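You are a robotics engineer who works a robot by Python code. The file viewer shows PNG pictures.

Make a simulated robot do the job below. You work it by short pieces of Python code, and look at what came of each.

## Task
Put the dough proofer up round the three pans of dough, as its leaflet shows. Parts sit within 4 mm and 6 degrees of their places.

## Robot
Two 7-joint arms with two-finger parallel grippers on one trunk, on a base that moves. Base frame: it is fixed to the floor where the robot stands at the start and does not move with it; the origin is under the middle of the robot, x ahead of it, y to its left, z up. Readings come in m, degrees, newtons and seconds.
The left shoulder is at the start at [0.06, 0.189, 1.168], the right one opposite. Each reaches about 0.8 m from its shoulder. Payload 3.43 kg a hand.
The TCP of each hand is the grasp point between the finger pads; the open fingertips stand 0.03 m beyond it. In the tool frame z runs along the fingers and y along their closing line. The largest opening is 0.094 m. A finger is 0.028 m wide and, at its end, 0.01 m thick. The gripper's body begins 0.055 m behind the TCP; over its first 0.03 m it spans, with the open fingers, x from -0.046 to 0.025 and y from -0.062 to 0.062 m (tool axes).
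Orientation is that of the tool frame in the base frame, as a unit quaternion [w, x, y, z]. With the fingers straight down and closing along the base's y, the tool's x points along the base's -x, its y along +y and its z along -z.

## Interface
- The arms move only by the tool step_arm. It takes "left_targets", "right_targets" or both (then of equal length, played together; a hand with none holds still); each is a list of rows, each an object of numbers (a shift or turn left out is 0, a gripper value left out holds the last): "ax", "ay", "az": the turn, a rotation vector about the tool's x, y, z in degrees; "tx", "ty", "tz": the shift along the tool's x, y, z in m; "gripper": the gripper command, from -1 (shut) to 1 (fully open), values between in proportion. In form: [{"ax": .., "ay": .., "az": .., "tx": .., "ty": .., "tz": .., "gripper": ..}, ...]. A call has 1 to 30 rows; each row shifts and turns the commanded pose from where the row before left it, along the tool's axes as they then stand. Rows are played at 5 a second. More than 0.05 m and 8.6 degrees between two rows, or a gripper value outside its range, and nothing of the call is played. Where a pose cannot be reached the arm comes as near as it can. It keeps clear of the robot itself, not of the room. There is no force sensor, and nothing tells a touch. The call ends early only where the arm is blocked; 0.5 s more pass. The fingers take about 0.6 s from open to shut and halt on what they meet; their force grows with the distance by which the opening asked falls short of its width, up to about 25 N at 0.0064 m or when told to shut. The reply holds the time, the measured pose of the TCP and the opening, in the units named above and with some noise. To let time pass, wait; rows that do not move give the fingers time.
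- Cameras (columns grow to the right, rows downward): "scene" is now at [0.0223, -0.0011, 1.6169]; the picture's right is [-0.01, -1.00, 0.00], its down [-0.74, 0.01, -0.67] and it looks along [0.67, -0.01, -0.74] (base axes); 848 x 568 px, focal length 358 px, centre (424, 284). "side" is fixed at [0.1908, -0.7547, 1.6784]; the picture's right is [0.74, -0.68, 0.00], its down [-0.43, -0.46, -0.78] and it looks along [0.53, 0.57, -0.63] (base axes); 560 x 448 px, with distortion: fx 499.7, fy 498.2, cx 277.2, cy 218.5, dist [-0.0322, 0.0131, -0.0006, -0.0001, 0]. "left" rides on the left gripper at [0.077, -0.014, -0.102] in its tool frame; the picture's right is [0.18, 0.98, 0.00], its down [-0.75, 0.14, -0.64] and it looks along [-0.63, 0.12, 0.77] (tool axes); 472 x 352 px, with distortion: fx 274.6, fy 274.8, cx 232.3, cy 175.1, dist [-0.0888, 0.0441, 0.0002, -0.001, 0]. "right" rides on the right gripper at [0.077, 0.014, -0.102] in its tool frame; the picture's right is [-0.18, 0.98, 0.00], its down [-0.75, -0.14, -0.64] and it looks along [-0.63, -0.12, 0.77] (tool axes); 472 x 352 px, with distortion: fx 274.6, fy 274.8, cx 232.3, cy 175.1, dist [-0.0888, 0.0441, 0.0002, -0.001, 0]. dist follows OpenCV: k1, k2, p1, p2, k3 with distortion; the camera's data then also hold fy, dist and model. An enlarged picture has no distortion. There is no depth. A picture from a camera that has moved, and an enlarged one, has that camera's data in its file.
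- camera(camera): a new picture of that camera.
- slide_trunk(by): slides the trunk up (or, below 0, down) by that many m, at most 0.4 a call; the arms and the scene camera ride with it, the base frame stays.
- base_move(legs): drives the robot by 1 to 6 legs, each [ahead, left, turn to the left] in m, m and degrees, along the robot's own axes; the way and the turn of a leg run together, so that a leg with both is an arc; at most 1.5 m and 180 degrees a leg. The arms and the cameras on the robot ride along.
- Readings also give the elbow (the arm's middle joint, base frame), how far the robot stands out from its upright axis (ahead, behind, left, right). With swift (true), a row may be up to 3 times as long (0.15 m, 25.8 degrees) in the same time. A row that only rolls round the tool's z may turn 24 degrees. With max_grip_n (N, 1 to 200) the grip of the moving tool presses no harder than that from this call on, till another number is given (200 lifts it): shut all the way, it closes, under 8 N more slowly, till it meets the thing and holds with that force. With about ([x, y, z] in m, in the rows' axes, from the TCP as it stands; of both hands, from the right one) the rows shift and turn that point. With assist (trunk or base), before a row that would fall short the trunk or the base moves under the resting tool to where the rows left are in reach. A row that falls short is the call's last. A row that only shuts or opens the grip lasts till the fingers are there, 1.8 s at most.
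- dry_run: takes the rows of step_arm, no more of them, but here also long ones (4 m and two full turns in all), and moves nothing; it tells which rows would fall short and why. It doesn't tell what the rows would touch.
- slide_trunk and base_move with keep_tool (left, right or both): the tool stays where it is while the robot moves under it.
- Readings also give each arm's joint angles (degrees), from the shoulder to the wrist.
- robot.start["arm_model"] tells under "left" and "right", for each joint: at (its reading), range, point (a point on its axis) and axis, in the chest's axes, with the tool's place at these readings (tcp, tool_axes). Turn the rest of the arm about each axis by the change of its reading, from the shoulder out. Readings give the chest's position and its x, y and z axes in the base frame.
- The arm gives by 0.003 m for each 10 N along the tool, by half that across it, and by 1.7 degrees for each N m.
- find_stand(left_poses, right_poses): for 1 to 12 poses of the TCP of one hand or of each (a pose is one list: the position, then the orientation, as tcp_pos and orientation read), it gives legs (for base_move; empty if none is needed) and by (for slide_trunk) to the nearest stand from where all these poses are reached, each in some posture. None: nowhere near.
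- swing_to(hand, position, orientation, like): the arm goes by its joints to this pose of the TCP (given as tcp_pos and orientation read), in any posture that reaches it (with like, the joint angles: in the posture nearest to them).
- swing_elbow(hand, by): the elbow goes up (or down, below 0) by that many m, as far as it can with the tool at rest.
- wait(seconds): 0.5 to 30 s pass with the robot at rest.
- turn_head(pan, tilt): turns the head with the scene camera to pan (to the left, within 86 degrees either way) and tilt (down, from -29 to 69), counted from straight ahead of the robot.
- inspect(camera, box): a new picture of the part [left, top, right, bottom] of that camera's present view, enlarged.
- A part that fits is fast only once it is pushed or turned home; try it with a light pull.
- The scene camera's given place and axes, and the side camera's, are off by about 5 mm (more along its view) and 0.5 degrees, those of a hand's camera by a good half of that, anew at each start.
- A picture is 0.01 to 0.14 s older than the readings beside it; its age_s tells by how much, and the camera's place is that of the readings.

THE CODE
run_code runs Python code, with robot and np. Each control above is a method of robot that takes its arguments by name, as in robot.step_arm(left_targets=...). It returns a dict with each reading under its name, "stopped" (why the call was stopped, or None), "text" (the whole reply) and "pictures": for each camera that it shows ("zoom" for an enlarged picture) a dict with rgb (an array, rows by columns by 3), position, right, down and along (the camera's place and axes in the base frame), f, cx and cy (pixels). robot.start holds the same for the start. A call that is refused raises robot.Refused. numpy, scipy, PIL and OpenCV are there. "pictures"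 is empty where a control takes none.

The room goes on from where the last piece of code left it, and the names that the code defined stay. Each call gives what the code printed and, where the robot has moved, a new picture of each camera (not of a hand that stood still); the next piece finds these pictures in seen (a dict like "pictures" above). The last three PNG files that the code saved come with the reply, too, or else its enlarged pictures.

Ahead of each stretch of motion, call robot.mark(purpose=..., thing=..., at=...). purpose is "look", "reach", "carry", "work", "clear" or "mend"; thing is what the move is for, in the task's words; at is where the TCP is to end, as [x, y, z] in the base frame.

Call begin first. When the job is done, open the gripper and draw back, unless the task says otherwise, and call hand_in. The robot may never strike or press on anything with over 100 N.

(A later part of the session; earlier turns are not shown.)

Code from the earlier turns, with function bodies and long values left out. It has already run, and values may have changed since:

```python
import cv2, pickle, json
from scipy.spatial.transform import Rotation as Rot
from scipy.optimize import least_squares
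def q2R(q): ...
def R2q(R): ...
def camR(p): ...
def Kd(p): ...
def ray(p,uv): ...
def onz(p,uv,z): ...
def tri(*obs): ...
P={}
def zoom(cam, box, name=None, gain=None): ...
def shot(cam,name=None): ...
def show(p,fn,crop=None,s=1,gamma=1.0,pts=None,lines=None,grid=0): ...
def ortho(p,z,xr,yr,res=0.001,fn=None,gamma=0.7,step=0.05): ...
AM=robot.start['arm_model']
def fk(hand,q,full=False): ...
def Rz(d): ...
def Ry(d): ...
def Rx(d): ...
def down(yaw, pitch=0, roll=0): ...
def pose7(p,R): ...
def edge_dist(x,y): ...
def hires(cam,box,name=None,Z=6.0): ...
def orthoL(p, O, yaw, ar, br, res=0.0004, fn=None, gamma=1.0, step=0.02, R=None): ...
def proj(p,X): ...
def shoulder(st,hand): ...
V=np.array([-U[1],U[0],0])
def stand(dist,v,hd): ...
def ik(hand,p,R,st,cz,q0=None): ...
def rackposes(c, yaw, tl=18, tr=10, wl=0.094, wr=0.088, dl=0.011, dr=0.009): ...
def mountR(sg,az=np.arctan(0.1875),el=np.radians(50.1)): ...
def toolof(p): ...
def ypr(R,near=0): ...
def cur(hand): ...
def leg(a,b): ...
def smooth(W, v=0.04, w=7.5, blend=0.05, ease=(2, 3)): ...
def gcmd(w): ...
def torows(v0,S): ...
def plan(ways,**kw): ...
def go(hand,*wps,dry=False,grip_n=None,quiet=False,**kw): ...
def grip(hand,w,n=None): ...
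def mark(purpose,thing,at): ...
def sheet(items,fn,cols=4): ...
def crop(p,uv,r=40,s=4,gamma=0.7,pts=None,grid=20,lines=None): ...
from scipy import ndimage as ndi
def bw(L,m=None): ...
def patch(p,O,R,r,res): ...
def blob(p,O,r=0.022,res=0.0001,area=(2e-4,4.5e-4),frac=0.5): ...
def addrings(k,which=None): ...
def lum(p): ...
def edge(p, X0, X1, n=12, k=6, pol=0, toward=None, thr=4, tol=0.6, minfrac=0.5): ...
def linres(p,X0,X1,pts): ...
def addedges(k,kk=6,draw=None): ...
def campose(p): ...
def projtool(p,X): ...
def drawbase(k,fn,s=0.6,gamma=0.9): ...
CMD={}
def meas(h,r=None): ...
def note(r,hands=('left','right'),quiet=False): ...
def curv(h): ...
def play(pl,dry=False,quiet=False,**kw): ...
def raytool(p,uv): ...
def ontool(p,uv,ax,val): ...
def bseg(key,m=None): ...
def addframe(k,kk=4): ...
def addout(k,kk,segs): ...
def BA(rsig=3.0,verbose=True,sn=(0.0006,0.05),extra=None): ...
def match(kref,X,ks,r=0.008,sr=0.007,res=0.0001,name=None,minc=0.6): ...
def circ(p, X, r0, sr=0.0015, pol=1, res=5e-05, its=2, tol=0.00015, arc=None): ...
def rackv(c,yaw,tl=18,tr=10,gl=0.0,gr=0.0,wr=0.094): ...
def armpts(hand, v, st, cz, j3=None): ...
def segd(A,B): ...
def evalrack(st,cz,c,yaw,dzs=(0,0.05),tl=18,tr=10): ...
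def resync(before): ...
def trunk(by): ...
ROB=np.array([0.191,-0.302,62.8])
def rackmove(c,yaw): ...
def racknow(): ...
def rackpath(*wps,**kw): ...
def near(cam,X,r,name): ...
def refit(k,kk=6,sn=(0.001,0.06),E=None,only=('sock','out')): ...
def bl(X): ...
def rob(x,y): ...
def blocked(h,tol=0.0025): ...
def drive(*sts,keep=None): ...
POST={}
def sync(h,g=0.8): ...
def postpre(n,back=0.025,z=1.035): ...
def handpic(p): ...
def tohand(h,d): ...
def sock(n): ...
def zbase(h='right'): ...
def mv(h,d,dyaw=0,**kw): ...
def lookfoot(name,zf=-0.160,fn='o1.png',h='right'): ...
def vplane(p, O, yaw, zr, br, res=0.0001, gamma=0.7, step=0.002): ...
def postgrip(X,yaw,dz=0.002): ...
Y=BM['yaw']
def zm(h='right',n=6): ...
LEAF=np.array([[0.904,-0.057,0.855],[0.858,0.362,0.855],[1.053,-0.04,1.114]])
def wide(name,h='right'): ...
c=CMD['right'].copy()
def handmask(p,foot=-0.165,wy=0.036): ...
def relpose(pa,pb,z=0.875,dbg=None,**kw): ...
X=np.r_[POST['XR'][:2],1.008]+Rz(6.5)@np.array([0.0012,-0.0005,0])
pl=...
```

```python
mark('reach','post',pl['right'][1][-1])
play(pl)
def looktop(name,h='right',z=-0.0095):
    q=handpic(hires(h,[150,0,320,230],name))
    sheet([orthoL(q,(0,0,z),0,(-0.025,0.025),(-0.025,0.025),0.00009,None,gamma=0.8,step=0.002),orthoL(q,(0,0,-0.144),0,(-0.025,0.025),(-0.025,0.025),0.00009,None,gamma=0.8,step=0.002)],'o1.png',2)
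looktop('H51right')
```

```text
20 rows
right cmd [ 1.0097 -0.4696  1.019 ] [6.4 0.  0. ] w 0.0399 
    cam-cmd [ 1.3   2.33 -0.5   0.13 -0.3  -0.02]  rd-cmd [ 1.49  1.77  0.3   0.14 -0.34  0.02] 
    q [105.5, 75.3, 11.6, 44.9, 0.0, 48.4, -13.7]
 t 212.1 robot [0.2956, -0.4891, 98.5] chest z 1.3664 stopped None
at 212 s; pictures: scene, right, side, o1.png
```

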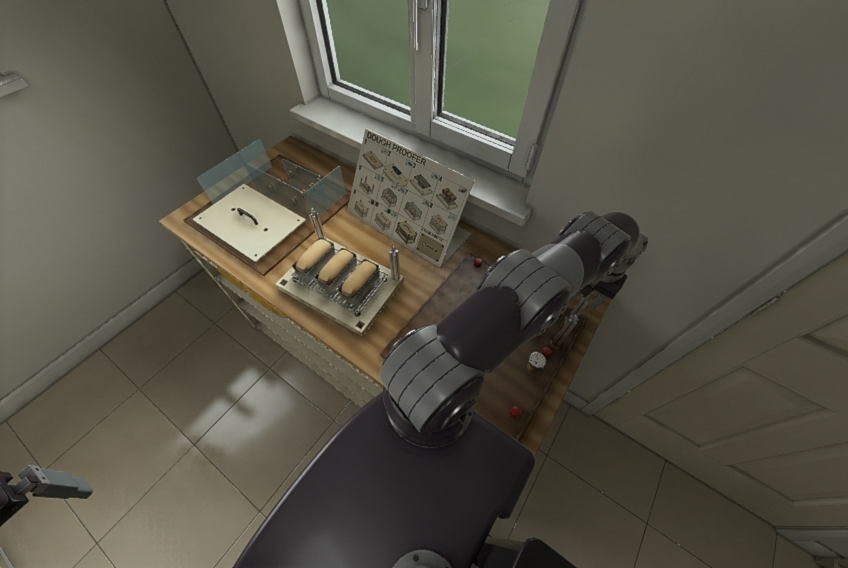

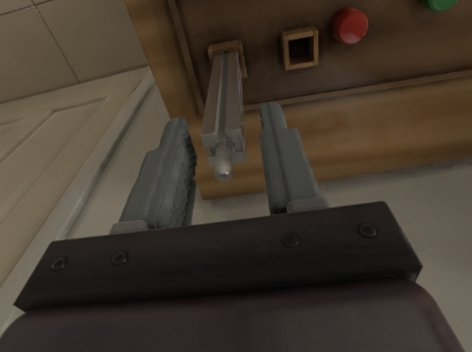

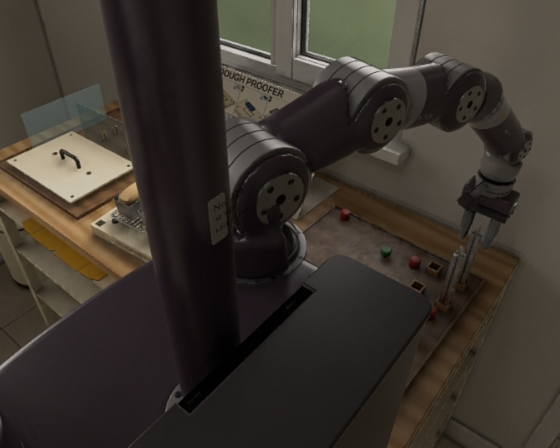

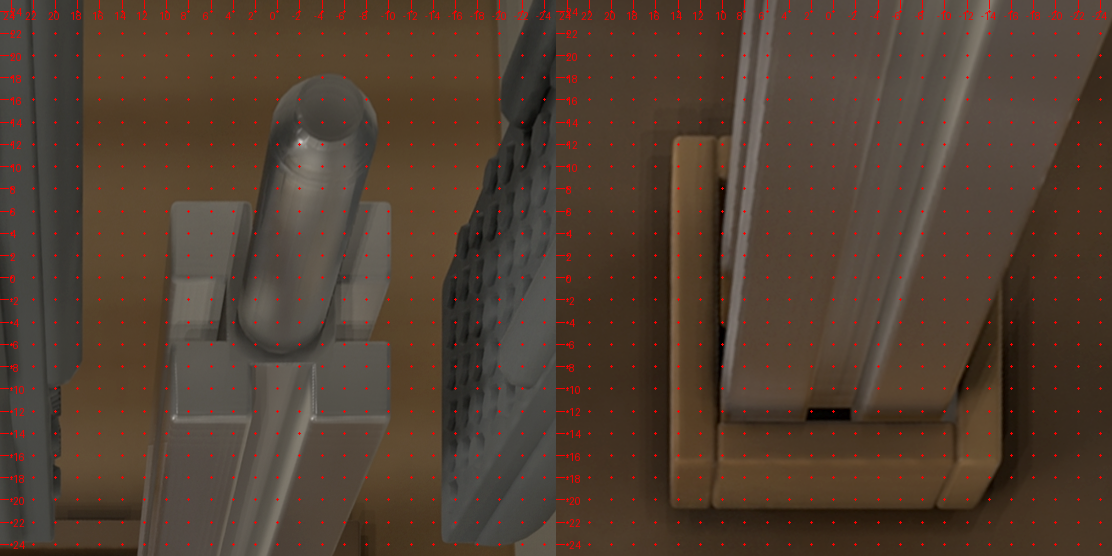

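```python
grip('right',0,n=25)
S=sock('FR'); c=CMD['right'].copy()
mark('carry','post',(S[0],S[1],1.0225))
A=bw([-0.09,-0.185,0]); S2=S+Rz(Y)@np.array([0.0019,-0.0008,0])
pl=plan({'right':[(c[0],c[1],1.068),(c[0]-0.02,c[1]+0.06,1.076),(0.90,-0.33,1.08,8.5),(A[0],A[1],1.07,Y),(S2[0],S2[1],1.057,Y),(S2[0],S2[1],1.0495,Y)]},v=0.036,blend=0.012)
print(pl['right'][1].round(4)); r=play(pl,dry=True)
print(ik('right',np.r_[S2[:2],1.05],down(Y),ROB,1.3664))
```

```text
right cmd [ 1.0097 -0.4696  1.019 ] [6.4 0.  0. ] w 0.0195 
    cam-cmd [ 1.08  2.2  -0.69  0.13 -0.36  0.03]  rd-cmd [ 1.29  1.67  0.1   0.14 -0.34  0.13] 
    q [105.5, 75.4, 11.6, 44.9, 0.0, 48.4, -13.7]
 t 212.7 robot [0.2956, -0.4891, 98.5] chest z 1.3664 stopped None
[[ 1.0097 -0.4696  1.0305  6.4     0.      0.      0.    ]
 [ 1.0097 -0.4696  1.0534  6.4     0.      0.      0.    ]
 [ 1.0023 -0.4472  1.071   6.4     0.      0.      0.    ]
 [ 0.9911 -0.415   1.0752  6.4155  0.      0.      0.    ]
 [ 0.9678 -0.3901  1.077   6.9139  0.      0.      0.    ]
 [ 0.942  -0.3673  1.0781  7.5162  0.      0.      0.    ]
 [ 0.9163 -0.3445  1.0793  8.1186  0.      0.      0.    ]
 [ 0.8902 -0.322   1.0797  8.6566  0.      0.      0.    ]
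 [ 0.8636 -0.3003  1.0788  9.0831  0.      0.      0.    ]
 [ 0.8369 -0.2785  1.0779  9.5096  0.      0.      0.    ]
 [ 0.8103 -0.2567  1.0771  9.9362  0.      0.      0.    ]
 [ 0.7836 -0.235   1.0762 10.3627  0.      0.      0.    ]
 [ 0.757  -0.2132  1.0753 10.7892  0.      0.      0.    ]
 [ 0.7303 -0.1915  1.0745 11.2158  0.      0.      0.    ]
 [ 0.7037 -0.1697  1.0736 11.6423  0.      0.      0.    ]
 [ 0.677  -0.1479  1.0727 12.0688  0.      0.      0.    ]
 [ 0.6503 -0.1262  1.0719 12.4953  0.      0.      0.    ]
 [ 0.6237 -0.1044  1.071  12.9219  0.      0.      0.    ]
 [ 0.5974 -0.0823  1.0698 13.3372  0.      0.      0.    ]
 [ 0.5869 -0.06    1.0632 13.4103  0.      0.      0.    ]
 [ 0.5819 -0.0448  1.057  13.4103  0.      0.      0.    ]
 [ 0.5811 -0.0421  1.0495 13.4103  0.      0.      0.    ]]
22 rows; dry: every row is in reach
(np.float64(2.238766203479488e-05), array([24.59  , 40.5544, 31.2222, 91.6858, -0.0518, 16.5712, 60.4227]))
at 213 s; pictures: scene, right, side
```

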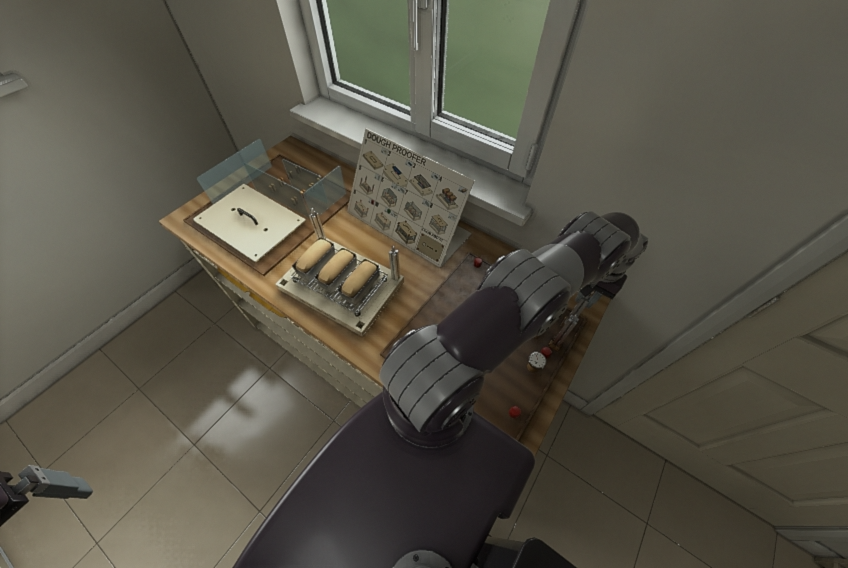

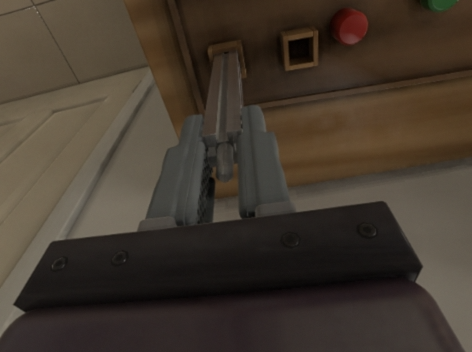

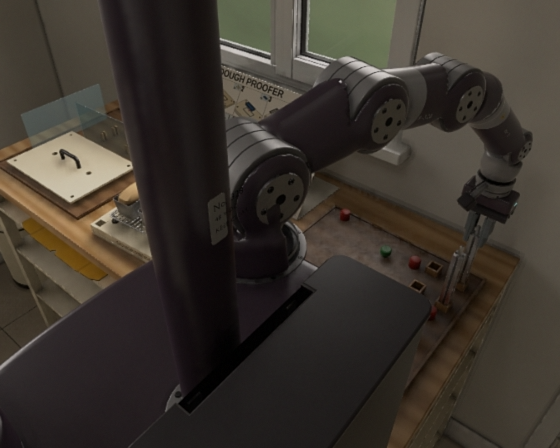

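```python
play(pl)
q=lookfoot('H52right',zf=-0.1612)
```

```text
22 rows
right cmd [ 0.5811 -0.0421  1.0495] [13.41  0.    0.  ] w 0.0192 
    cam-cmd [-0.43  1.6  -1.78 -0.02 -0.06  0.  ]  rd-cmd [-1.47  1.5  -1.2  -0.08 -0.13 -0.1 ] 
    q [24.7, 39.3, 34.1, 90.0, 0.2, 16.6, 60.0]
 t 218.2 robot [0.2956, -0.4891, 98.5] chest z 1.3687 stopped None
base plane -165.7
at 218 s; pictures: scene, right, side, o1.png
```

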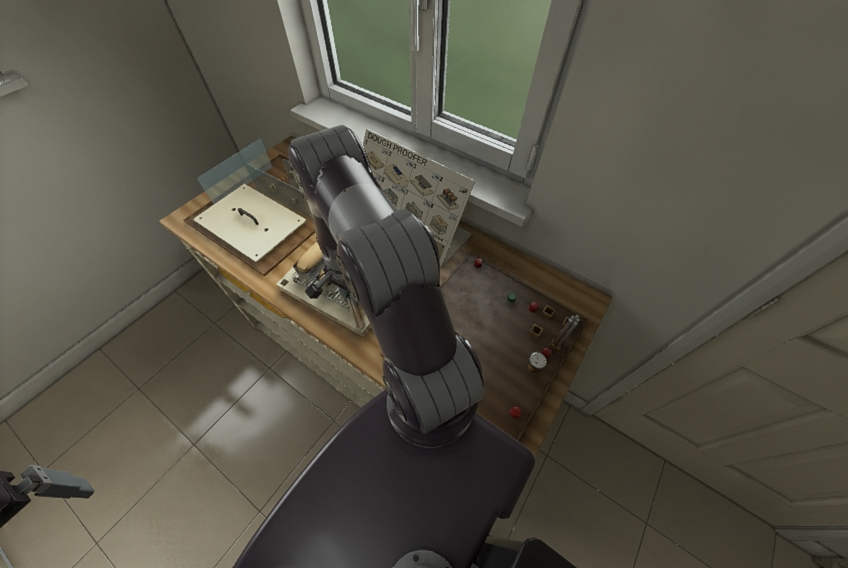

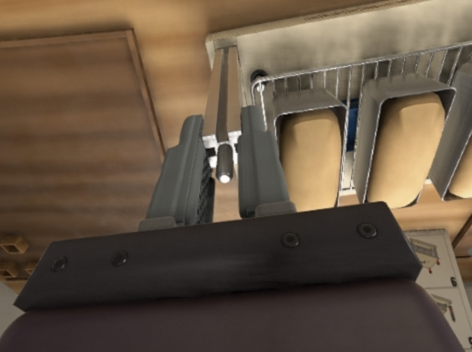

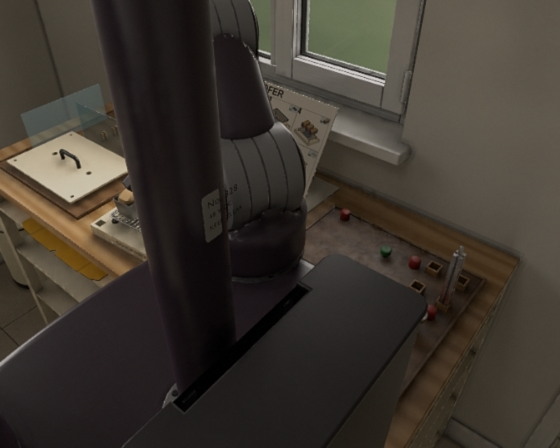

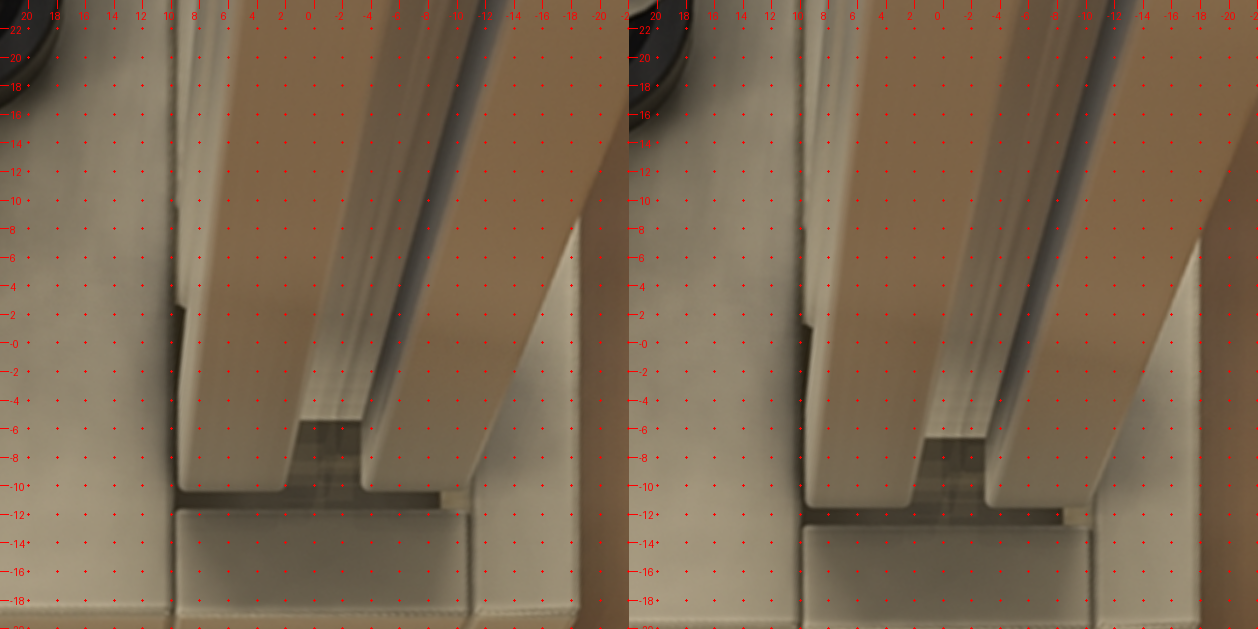

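```python
go('right',mv('right',(0.3,-0.1,-2.5)),mv('right',(0.3,-0.1,-9.0)),v=0.0025,blend=0.001,ease=(0,0))
q=lookfoot('H53right',zf=-0.1612)
```

```text
4 rows
right cmd [ 0.5814 -0.0421  1.0405] [13.41  0.    0.  ] w 0.0192 
    cam-cmd [-0.19  1.29 -0.43  0.05 -0.23  0.08]  rd-cmd [ 0.31  1.12  0.3   0.03 -0.13 -0.1 ] 
    q [24.9, 40.6, 34.2, 89.0, 0.8, 16.1, 59.3]
 t 219.4 robot [0.2956, -0.4891, 98.5] chest z 1.3688 stopped None
base plane -157.6
at 219 s; pictures: scene, right, side, o1.png
```

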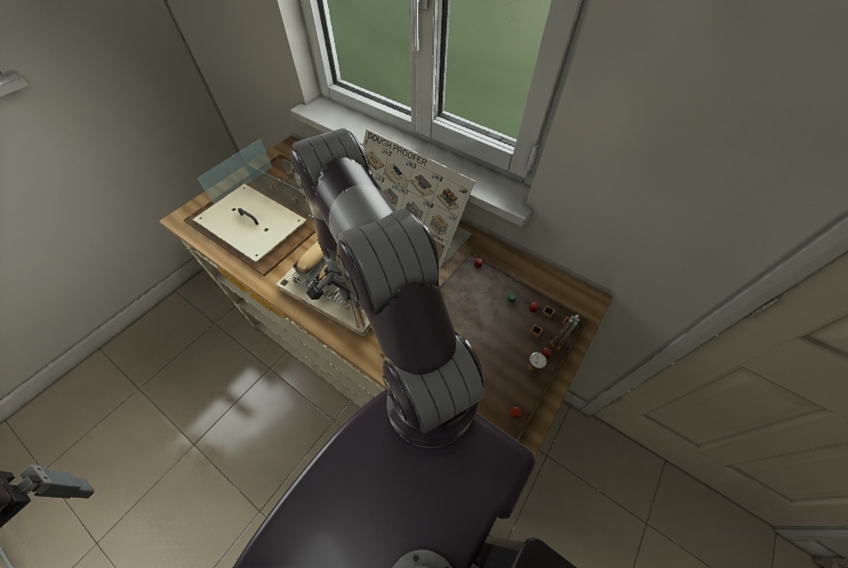

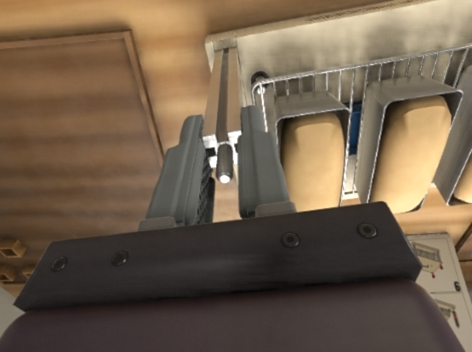

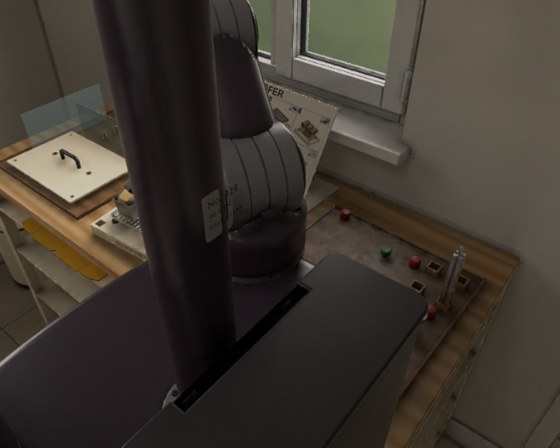

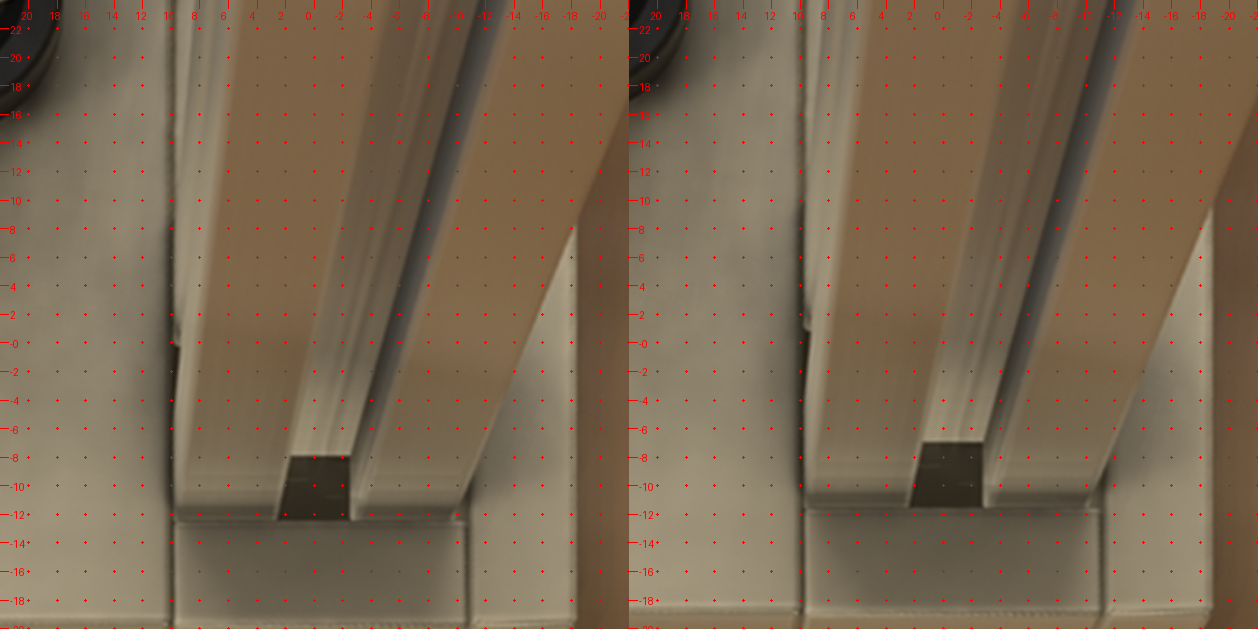

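```python
c=CMD['right'].copy(); mark('work','post',(c[0],c[1],1.0225))
go('right',(c[0],c[1],1.023),(c[0],c[1],1.0165),v=0.005,blend=0.001,ease=(0,1))
a,b=meas('right'); zs=(a[2]+b[2])/2; print('seat',zs)
assert abs(zs-1.0225)<0.0025
mark('clear','post',(c[0],c[1],1.075))
go('right',(c[0],c[1],1.0205),v=0.005,ease=(0,0),quiet=True); grip('right',0.04)
X=np.r_[POST['NR'][:2],1.008]+Rz(6.5)@np.array([0.0003,-0.0012,0])
pl=plan({'right':[(c[0],c[1],1.078),(0.66,-0.15,1.082,11),(X[0]-0.018,X[1]+0.018,1.078,6.4),(X[0],X[1],1.06,6.4),(X[0],X[1],1.0185,6.4)]},v=0.038,blend=0.012)
r=play(pl,dry=True)
mark('reach','post',pl['right'][1][-1]); play(pl); looktop('H54right')
```

```text
6 rows
right cmd [ 0.5814 -0.0421  1.0165] [13.41  0.    0.  ] w 0.0192 
    cam-cmd [-0.84  1.75  7.84  0.06  0.17 -0.05]  rd-cmd [ 0.11  1.12  7.1   0.03 -0.    0.  ] 
    q [24.7, 43.9, 34.5, 86.6, -0.4, 15.0, 60.6]
 t 221.0 robot [0.2956, -0.4891, 98.5] chest z 1.369 stopped None
seat 1.0239705354532778
right cmd [ 0.5814 -0.0421  1.0205] [13.41  0.    0.  ] w 0.0394 
    cam-cmd [ 0.27  1.87 -1.51  0.11  0.05 -0.1 ]  rd-cmd [ 1.41  1.52 -0.7   0.14 -0.01 -0.11] 
    q [24.9, 44.1, 34.8, 86.7, 0.0, 14.5, 60.0]
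 t 222.3 robot [0.2956, -0.489, 98.5] chest z 1.3688 stopped None
20 rows; dry: every row is in reach
20 rows
right cmd [ 0.9286 -0.4796  1.0185] [6.4 0.  0. ] w 0.0394 
    cam-cmd [-1.48  1.97 -2.19  0.12 -0.08 -0.06]  rd-cmd [-1.19 -0.24 -1.3   0.14 -0.11  0.01] 
    q [108.1, 57.3, 24.5, 69.1, -0.2, 29.1, -16.2]
 t 227.3 robot [0.2956, -0.4891, 98.5] chest z 1.3675 stopped None
at 227 s; pictures: scene, right, side, o1.png
```

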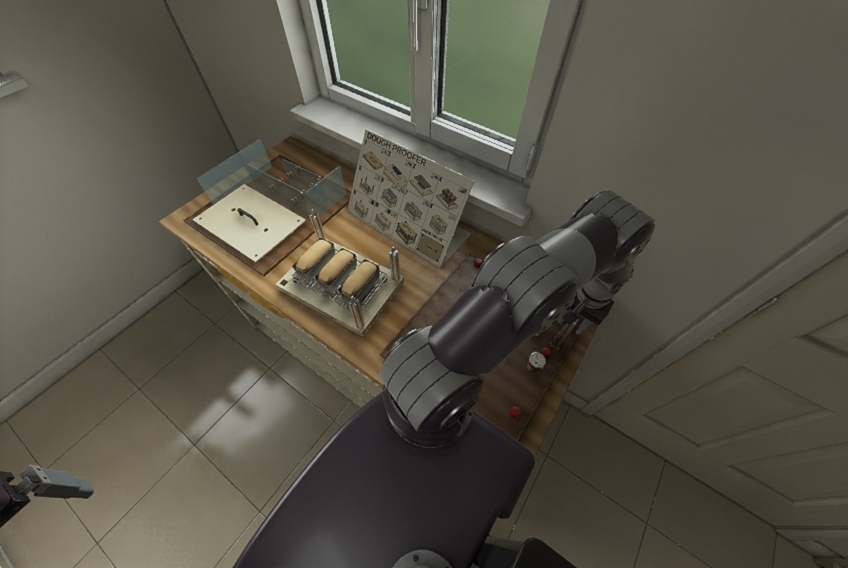

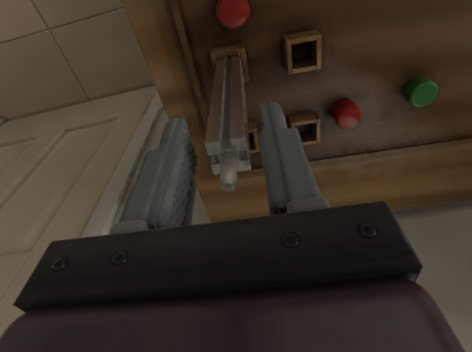

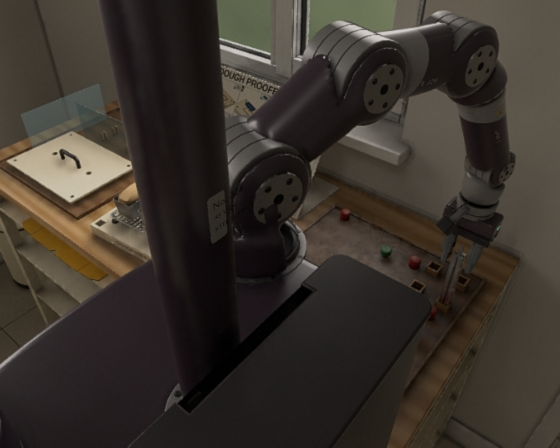

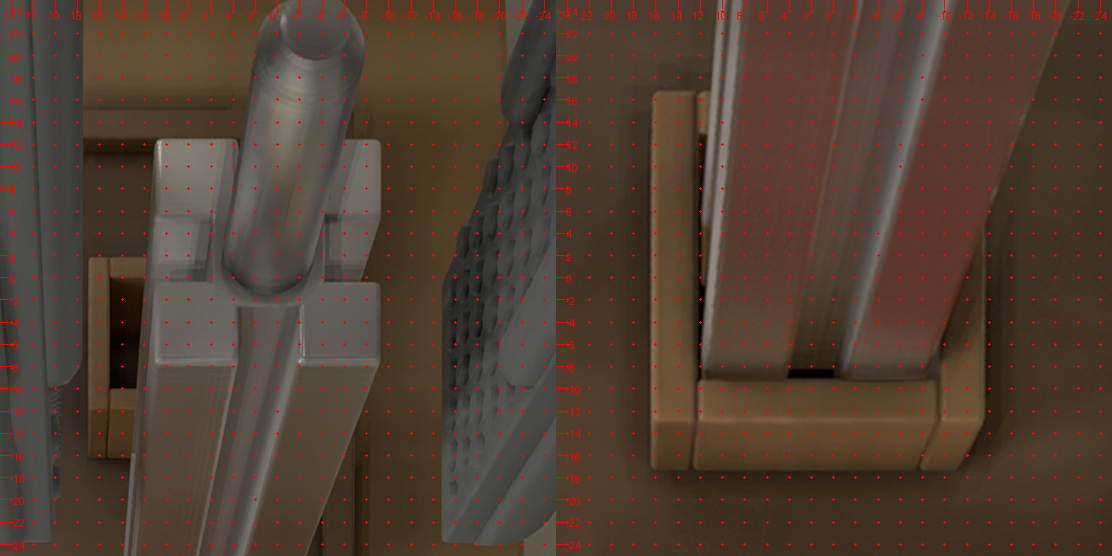

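```python
wide('H54wide')
grip('right',0,n=25)
p=hires('scene',[150,120,420,340],'H55scene'); show(p,'o1.png',crop=(150,60,1300,800),s=1.1,gamma=0.75,grid=100)
hires('side',[0,80,150,240],'H55side'); show(P['H55side'],'o2.png',s=1.2,gamma=0.75,grid=100)
for k in ('H0side','H1scene','H17sceneL','H17left','H22scene','H34right'): print(k,P[k]['rgb'].shape,P[k]['position'],P[k]['f'])
```

```text
right cmd [ 0.9286 -0.4796  1.0185] [6.4 0.  0. ] w 0.0194 
    cam-cmd [-0.54  0.92 -2.13  0.11 -0.12 -0.13]  rd-cmd [-0.79  1.76 -0.9   0.14 -0.23  0.01] 
    q [108.0, 57.4, 24.4, 68.9, -0.3, 29.3, -16.0]
 t 227.9 robot [0.2956, -0.4891, 98.5] chest z 1.3675 stopped None
H0side (2153, 3048, 3) [ 0.1908 -0.7547  1.6784] 2945.6
H1scene (2100, 2341, 3) [ 0.2029 -0.2823  1.6768] 2150.2
H17sceneL (1050, 1231, 3) [0.2018 0.0007 1.7681] 2150.2
H17left (1358, 2773, 3) [0.4111 0.2592 1.352 ] 1539.1
H22scene (1320, 1471, 3) [ 0.3285 -0.2958  1.7573] 2150.2
H34right (889, 2119, 3) [0.6161 0.2815 1.1496] 1537.0
at 228 s; pictures: scene, right, side, o1.png, o2.png
```

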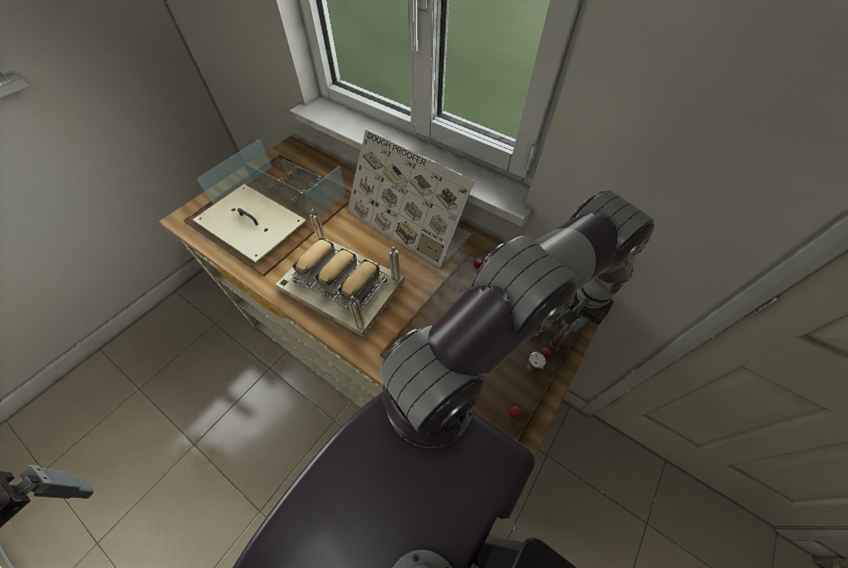

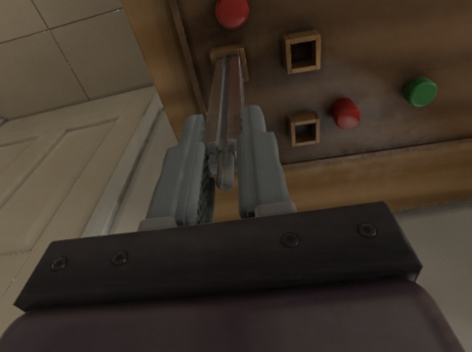

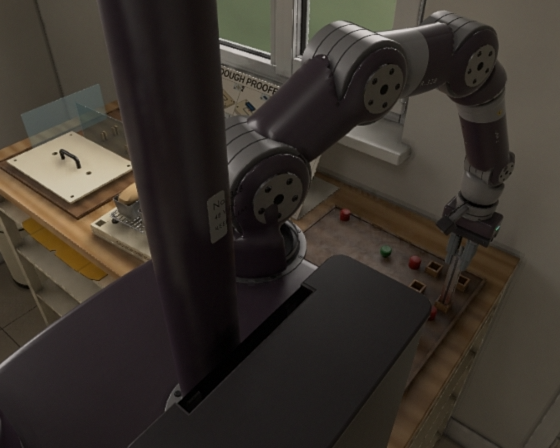

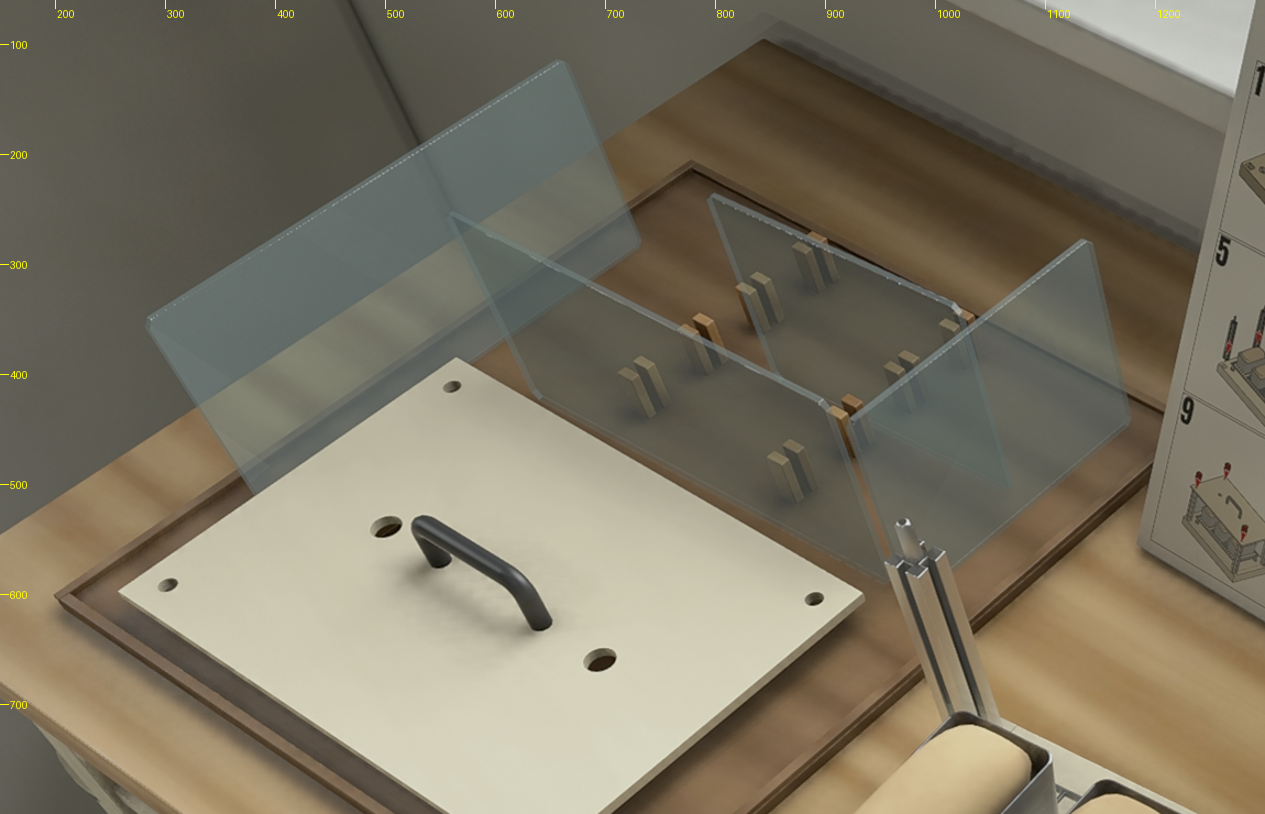

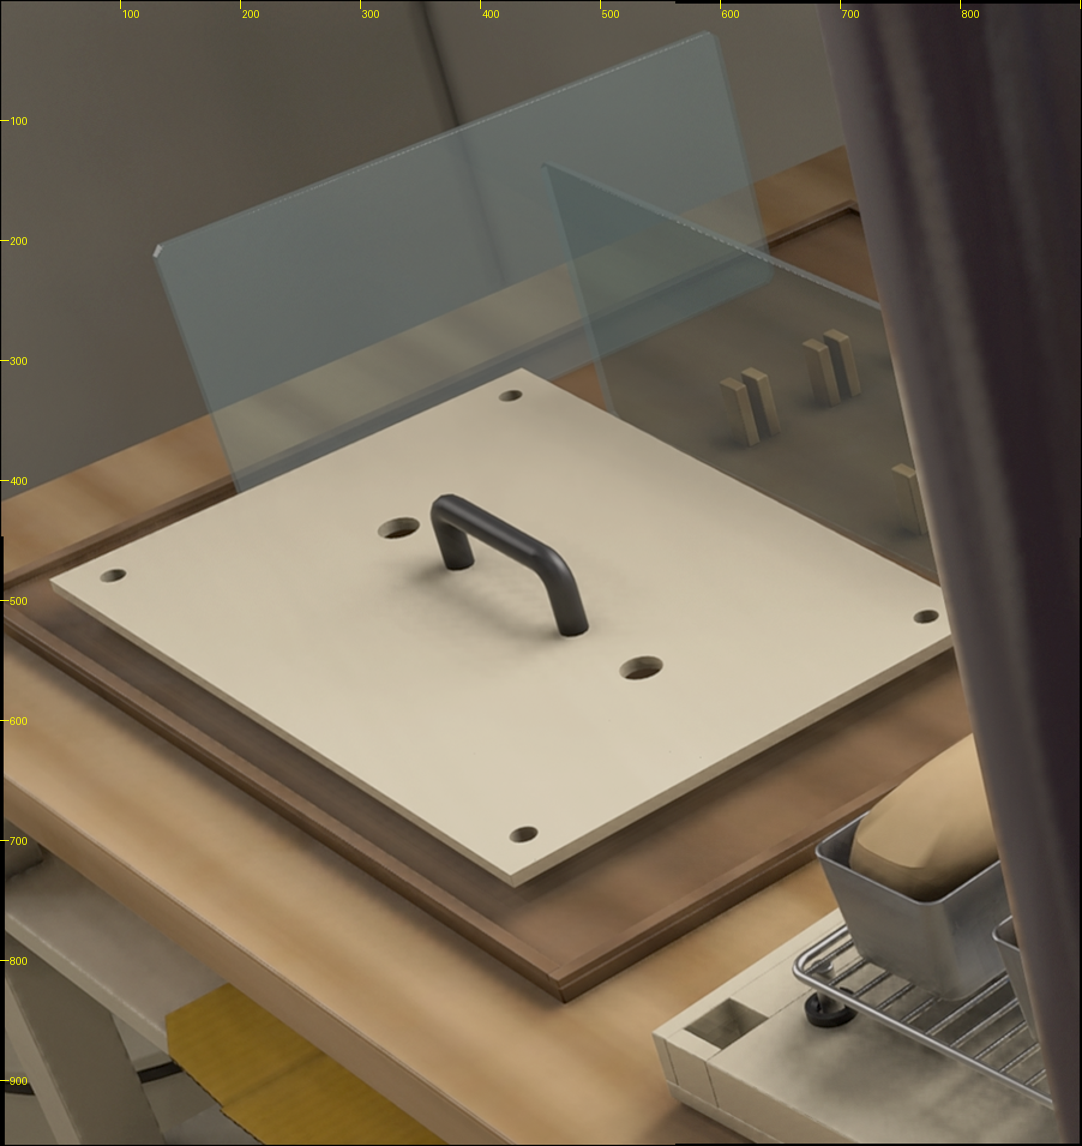

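```python
p=P['H55scene']; cv=lambda u:(150+u[0]/1.1,60+u[1]/1.1)
def heightof(ub,ut,z0=0.857):
    B=onz(p,cv(ub),z0); t,v=ray(p,cv(ut)); s=((B-t)[:2]@v[:2])/(v[:2]@v[:2]); return B,(t+v*s)[2]-z0
print(heightof((640,247),(565,58))); print(heightof((538,399),(449,210))); print(heightof((1131,422),(1090,238))); print(heightof((1008,488),(961,306)))
PT={'A':[(146,317),(565,58)],'B':[(449,210),(828,401)],'C':[(709,194),(961,306)],'D':[(849,419),(1090,238)]}
PANE={}
for k,us in PT.items():
    a,b=[onz(p,cv(u),0.982) for u in us]; d=b-a
    PANE[k]=dict(c=(a+b)[:2]/2,yaw=np.degrees(np.arctan2(d[1],d[0])),L=np.linalg.norm(d)); print(k,a,b,PANE[k])
def panelines(m,H=0.125,t=0.004,z0=0.857):
    u=Rz(m['yaw'])[:,0]; n=Rz(m['yaw'])[:,1]; c=np.r_[m['c'],z0]; L=m['L']; out=[]
    for s in(-1,1):
        o=c+n*s*t/2; out.append([o-u*L/2,o+u*L/2,o+u*L/2+[0,0,H],o-u*L/2+[0,0,H],o-u*L/2])
    return np.array(out)
ims=[]
for k in('H17sceneL','H17left','H34right','H0side'):
    q=P[k]; Ls=[proj(q,l) for m in PANE.values() for l in panelines(m)]; al=np.vstack(Ls); lo=np.maximum(al.min(0)-30,0); hi=np.minimum(al.max(0)+30,q['rgb'].shape[1::-1])
    ims.append(show(q,None,crop=(*lo,*hi),s=750/max(hi-lo),gamma=0.75,lines=Ls))
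sheet(ims,'o1.png',2)
```

```text
(array([0.8066, 0.7744, 0.857 ]), np.float64(0.12938301355713777))
(array([0.689 , 0.6997, 0.857 ]), np.float64(0.1302500480572376))
(array([0.9162, 0.4367, 0.857 ]), np.float64(0.1282494698628448))
(array([0.8332, 0.4447, 0.857 ]), np.float64(0.12694737270760215))
A [0.5382 0.742  0.982 ] [0.811  0.7805 0.982 ] {'c': array([0.6746, 0.7613]), 'yaw': np.float64(8.02190148352737), 'L': np.float64(0.275478189237496)}
B [0.6931 0.7069 0.982 ] [0.746  0.4354 0.982 ] {'c': array([0.7196, 0.5711]), 'yaw': np.float64(-78.9667522675706), 'L': np.float64(0.2766020307365843)}
C [0.7982 0.6178 0.982 ] [0.8371 0.4455 0.982 ] {'c': array([0.8177, 0.5317]), 'yaw': np.float64(-77.30760839372762), 'L': np.float64(0.1766389721490422)}
D [0.7455 0.4169 0.982 ] [0.9187 0.4402 0.982 ] {'c': array([0.8321, 0.4285]), 'yaw': np.float64(7.671457670759001), 'L': np.float64(0.17475284831482676)}
at 228 s; pictures: o1.png
```

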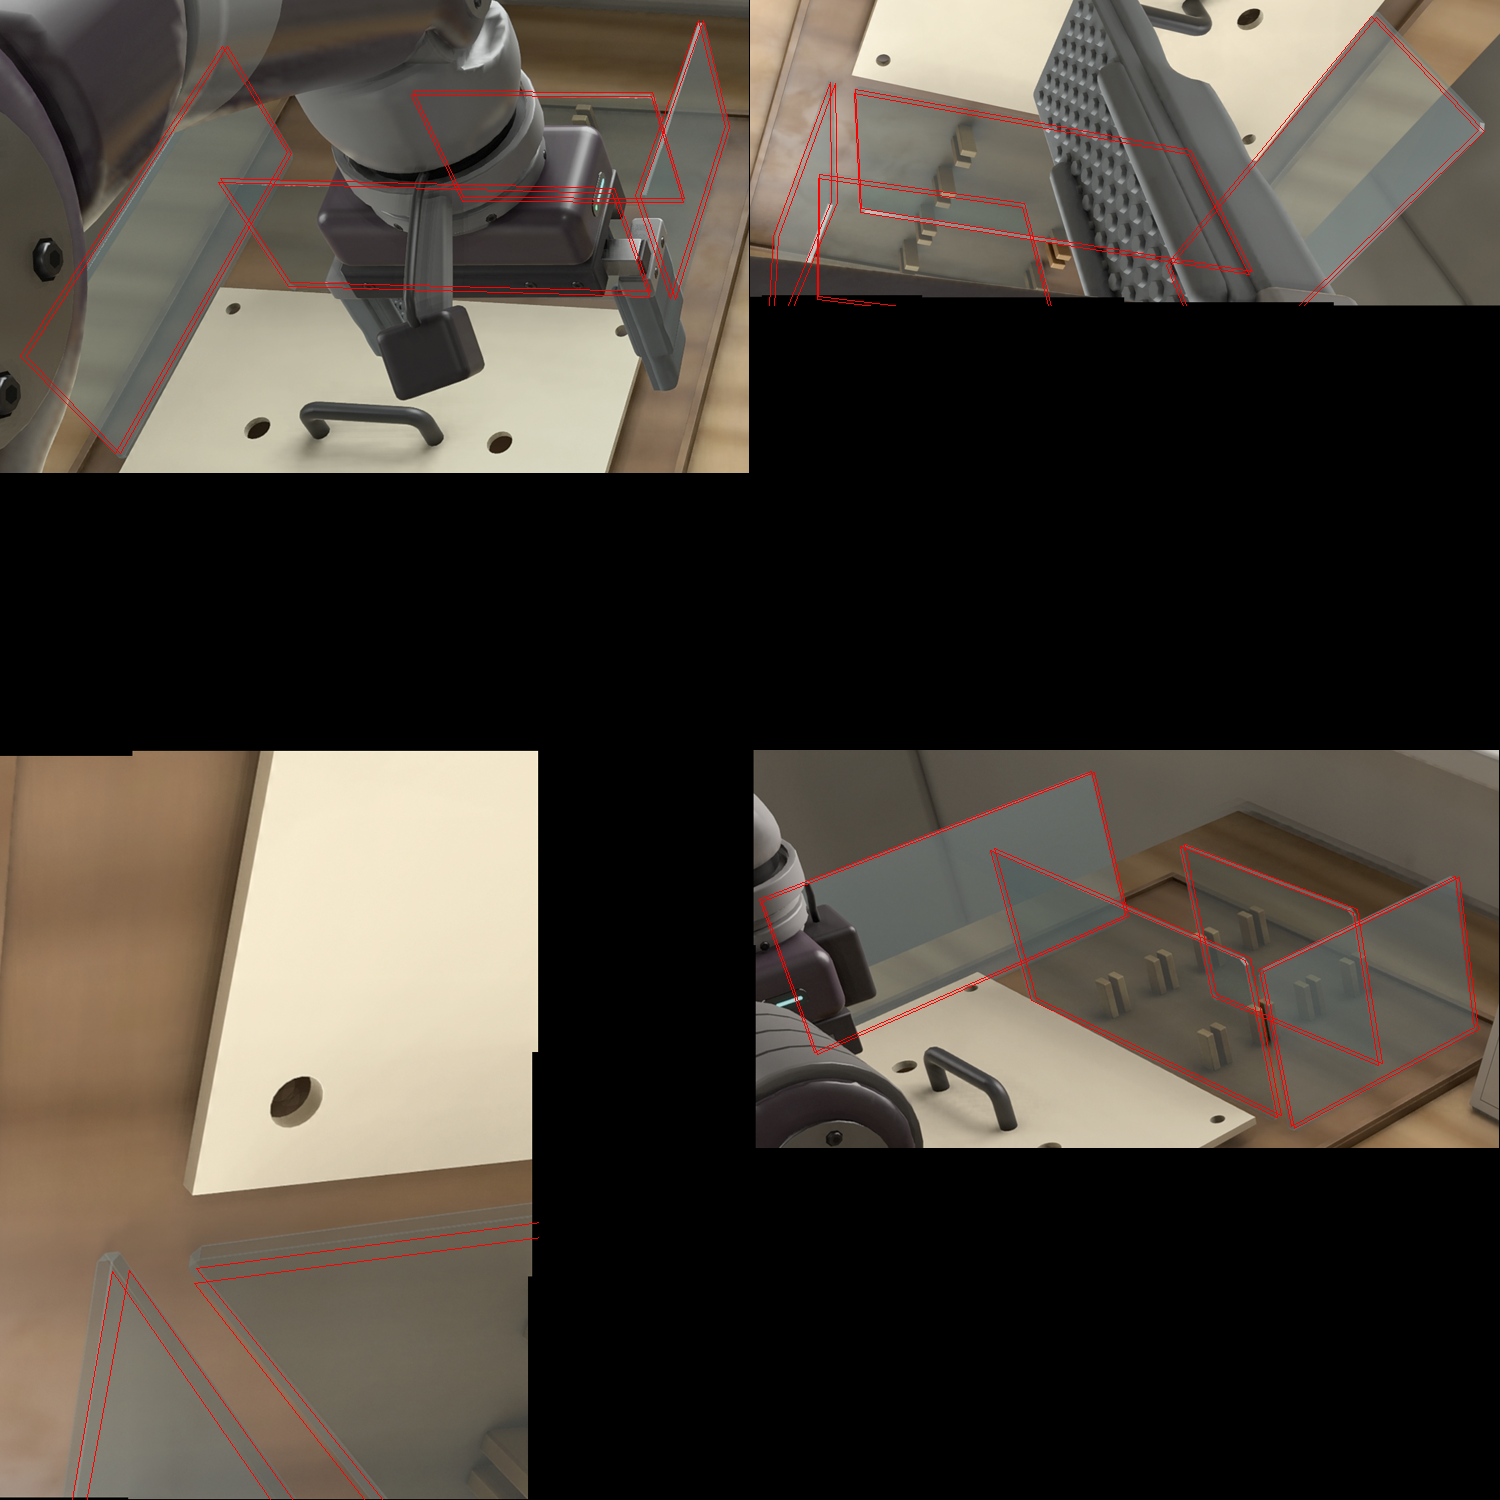

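```python
c=CMD['right'].copy(); S=sock('FL')
A=bw([-0.145,-0.21,0]); B=bw([-0.145,-0.005,0])
pl=plan({'right':[(c[0],c[1],1.068),(c[0]-0.03,c[1]+0.06,1.085),(0.72,-0.24,1.09,10),(A[0],A[1],1.08,Y),(B[0],B[1],1.075,Y)]},v=0.038,blend=0.014)
print(pl['right'][1].round(3)); r=play(pl,dry=True)
for row in pl['right'][1][::3]: e,qq=ik('right',row[:3],down(row[3]),ROB,1.3675); print(row[:3].round(3),round(e,2),qq.round(0))
print(AM['right']['range'])
```

```text
[[ 0.929 -0.48   1.031  6.4    0.     0.     0.   ]
 [ 0.929 -0.48   1.055  6.4    0.     0.     0.   ]
 [ 0.917 -0.456  1.075  6.4    0.     0.     0.   ]
 [ 0.9   -0.424  1.083  6.42   0.     0.     0.   ]
 [ 0.876 -0.397  1.086  6.85   0.     0.     0.   ]
 [ 0.851 -0.371  1.086  7.369  0.     0.     0.   ]
 [ 0.825 -0.345  1.087  7.888  0.     0.     0.   ]
 [ 0.799 -0.319  1.088  8.408  0.     0.     0.   ]
 [ 0.773 -0.294  1.089  8.927  0.     0.     0.   ]
 [ 0.747 -0.268  1.089  9.446  0.     0.     0.   ]
 [ 0.721 -0.242  1.09   9.97   0.     0.     0.   ]
 [ 0.692 -0.22   1.088 10.545  0.     0.     0.   ]
 [ 0.662 -0.199  1.087 11.127  0.     0.     0.   ]
 [ 0.633 -0.178  1.085 11.71   0.     0.     0.   ]
 [ 0.603 -0.157  1.083 12.292  0.     0.     0.   ]
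 [ 0.573 -0.136  1.082 12.874  0.     0.     0.   ]
 [ 0.546 -0.112  1.08  13.38   0.     0.     0.   ]
 [ 0.536 -0.077  1.079 13.41   0.     0.     0.   ]
 [ 0.528 -0.042  1.078 13.41   0.     0.     0.   ]
 [ 0.519 -0.006  1.077 13.41   0.     0.     0.   ]
 [ 0.511  0.03   1.076 13.41   0.     0.     0.   ]
 [ 0.504  0.056  1.076 13.41   0.     0.     0.   ]
 [ 0.5    0.074  1.075 13.41   0.     0.     0.   ]
 [ 0.498  0.083  1.075 13.41   0.     0.     0.   ]]
24 rows; dry: every row is in reach
[ 0.929 -0.48   1.031] 0.0 [108.  57.  22.  72.  -0.  30. -16.]
[ 0.9   -0.424  1.083] 0.0 [101.  43.  25.  84.  -0.  28.  -9.]
[ 0.825 -0.345  1.087] 0.0 [89. 32. 32. 99. -0. 17.  2.]
[ 0.747 -0.268  1.089] 0.0 [ 72.  26.  36. 109.  -0.   9.  17.]
[ 0.662 -0.199  1.087] 0.0 [ 51.  23.  39. 113.  -0.   5.  37.]
[ 0.573 -0.136  1.082] 0.0 [ 28.  25.  39. 111.  -0.   5.  57.]
[ 0.528 -0.042  1.078] 0.0 [16. 35. 31. 96. -0. 18. 69.]
[0.504 0.056 1.076] 0.0 [12. 50. 21. 76. -0. 33. 73.]
[[-129.0, 129.0], [-18.0, 155.0], [-26.0, 95.0], [2.0, 147.0], [-164.0, 164.0], [-115.0, 55.0], [-172.0, 172.0]]
at 228 s; pictures: scene, side
```

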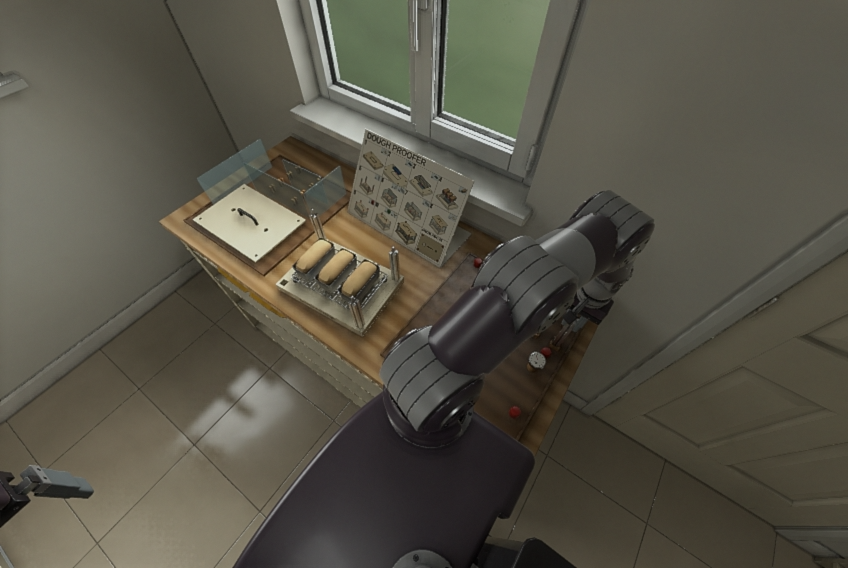

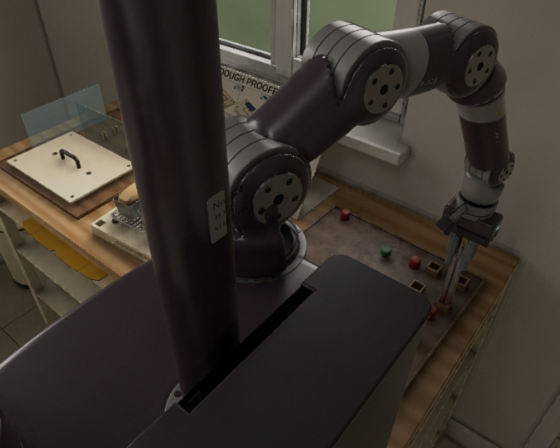

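```python
A=bw([-0.148,-0.2,0]); B=bw([-0.145,-0.005,0])
pl=plan({'right':[(c[0],c[1],1.068),(c[0]-0.03,c[1]+0.06,1.08),(0.77,-0.19,1.08,10),(0.62,-0.10,1.078,12.5),(A[0],A[1],1.076,Y),(B[0],B[1],1.075,Y)]},v=0.036,blend=0.012)
r=play(pl,dry=True); assert 'every row' in r['text']
mark('carry','post',(S[0],S[1],1.0205))
play(pl)
v0=ROB[:2]@V; print('v0',v0)
drive(stand(0.256,v0+0.138,98.33))
print(bl(CMD['right'][:3]))
```

```text
26 rows; dry: every row is in reach
26 rows
right cmd [0.4979 0.0828 1.075 ] [13.41  0.    0.  ] w 0.0194 
    cam-cmd [-0.59  0.73 -3.01 -0.03 -0.03 -0.13]  rd-cmd [ 0.17  0.07 -3.1   0.03 -0.01 -0.11] 
    q [11.0, 53.4, 21.5, 67.3, 0.0, 37.9, 73.9]
 t 234.2 robot [0.2956, -0.4891, 98.5] chest z 1.3674 stopped None
Traceback (most recent call last):
  File "code116", line 6, in <module>
    v0=ROB[:2]@V; print('v0',v0)
       ~~~~~~~^~
ValueError: matmul: Input operand 1 has a mismatch in its core dimension 0, with gufunc signature (n?,k),(k,m?)->(n?,m?) (size 3 is different from 2)
at 234 s; pictures: scene, right, side
```

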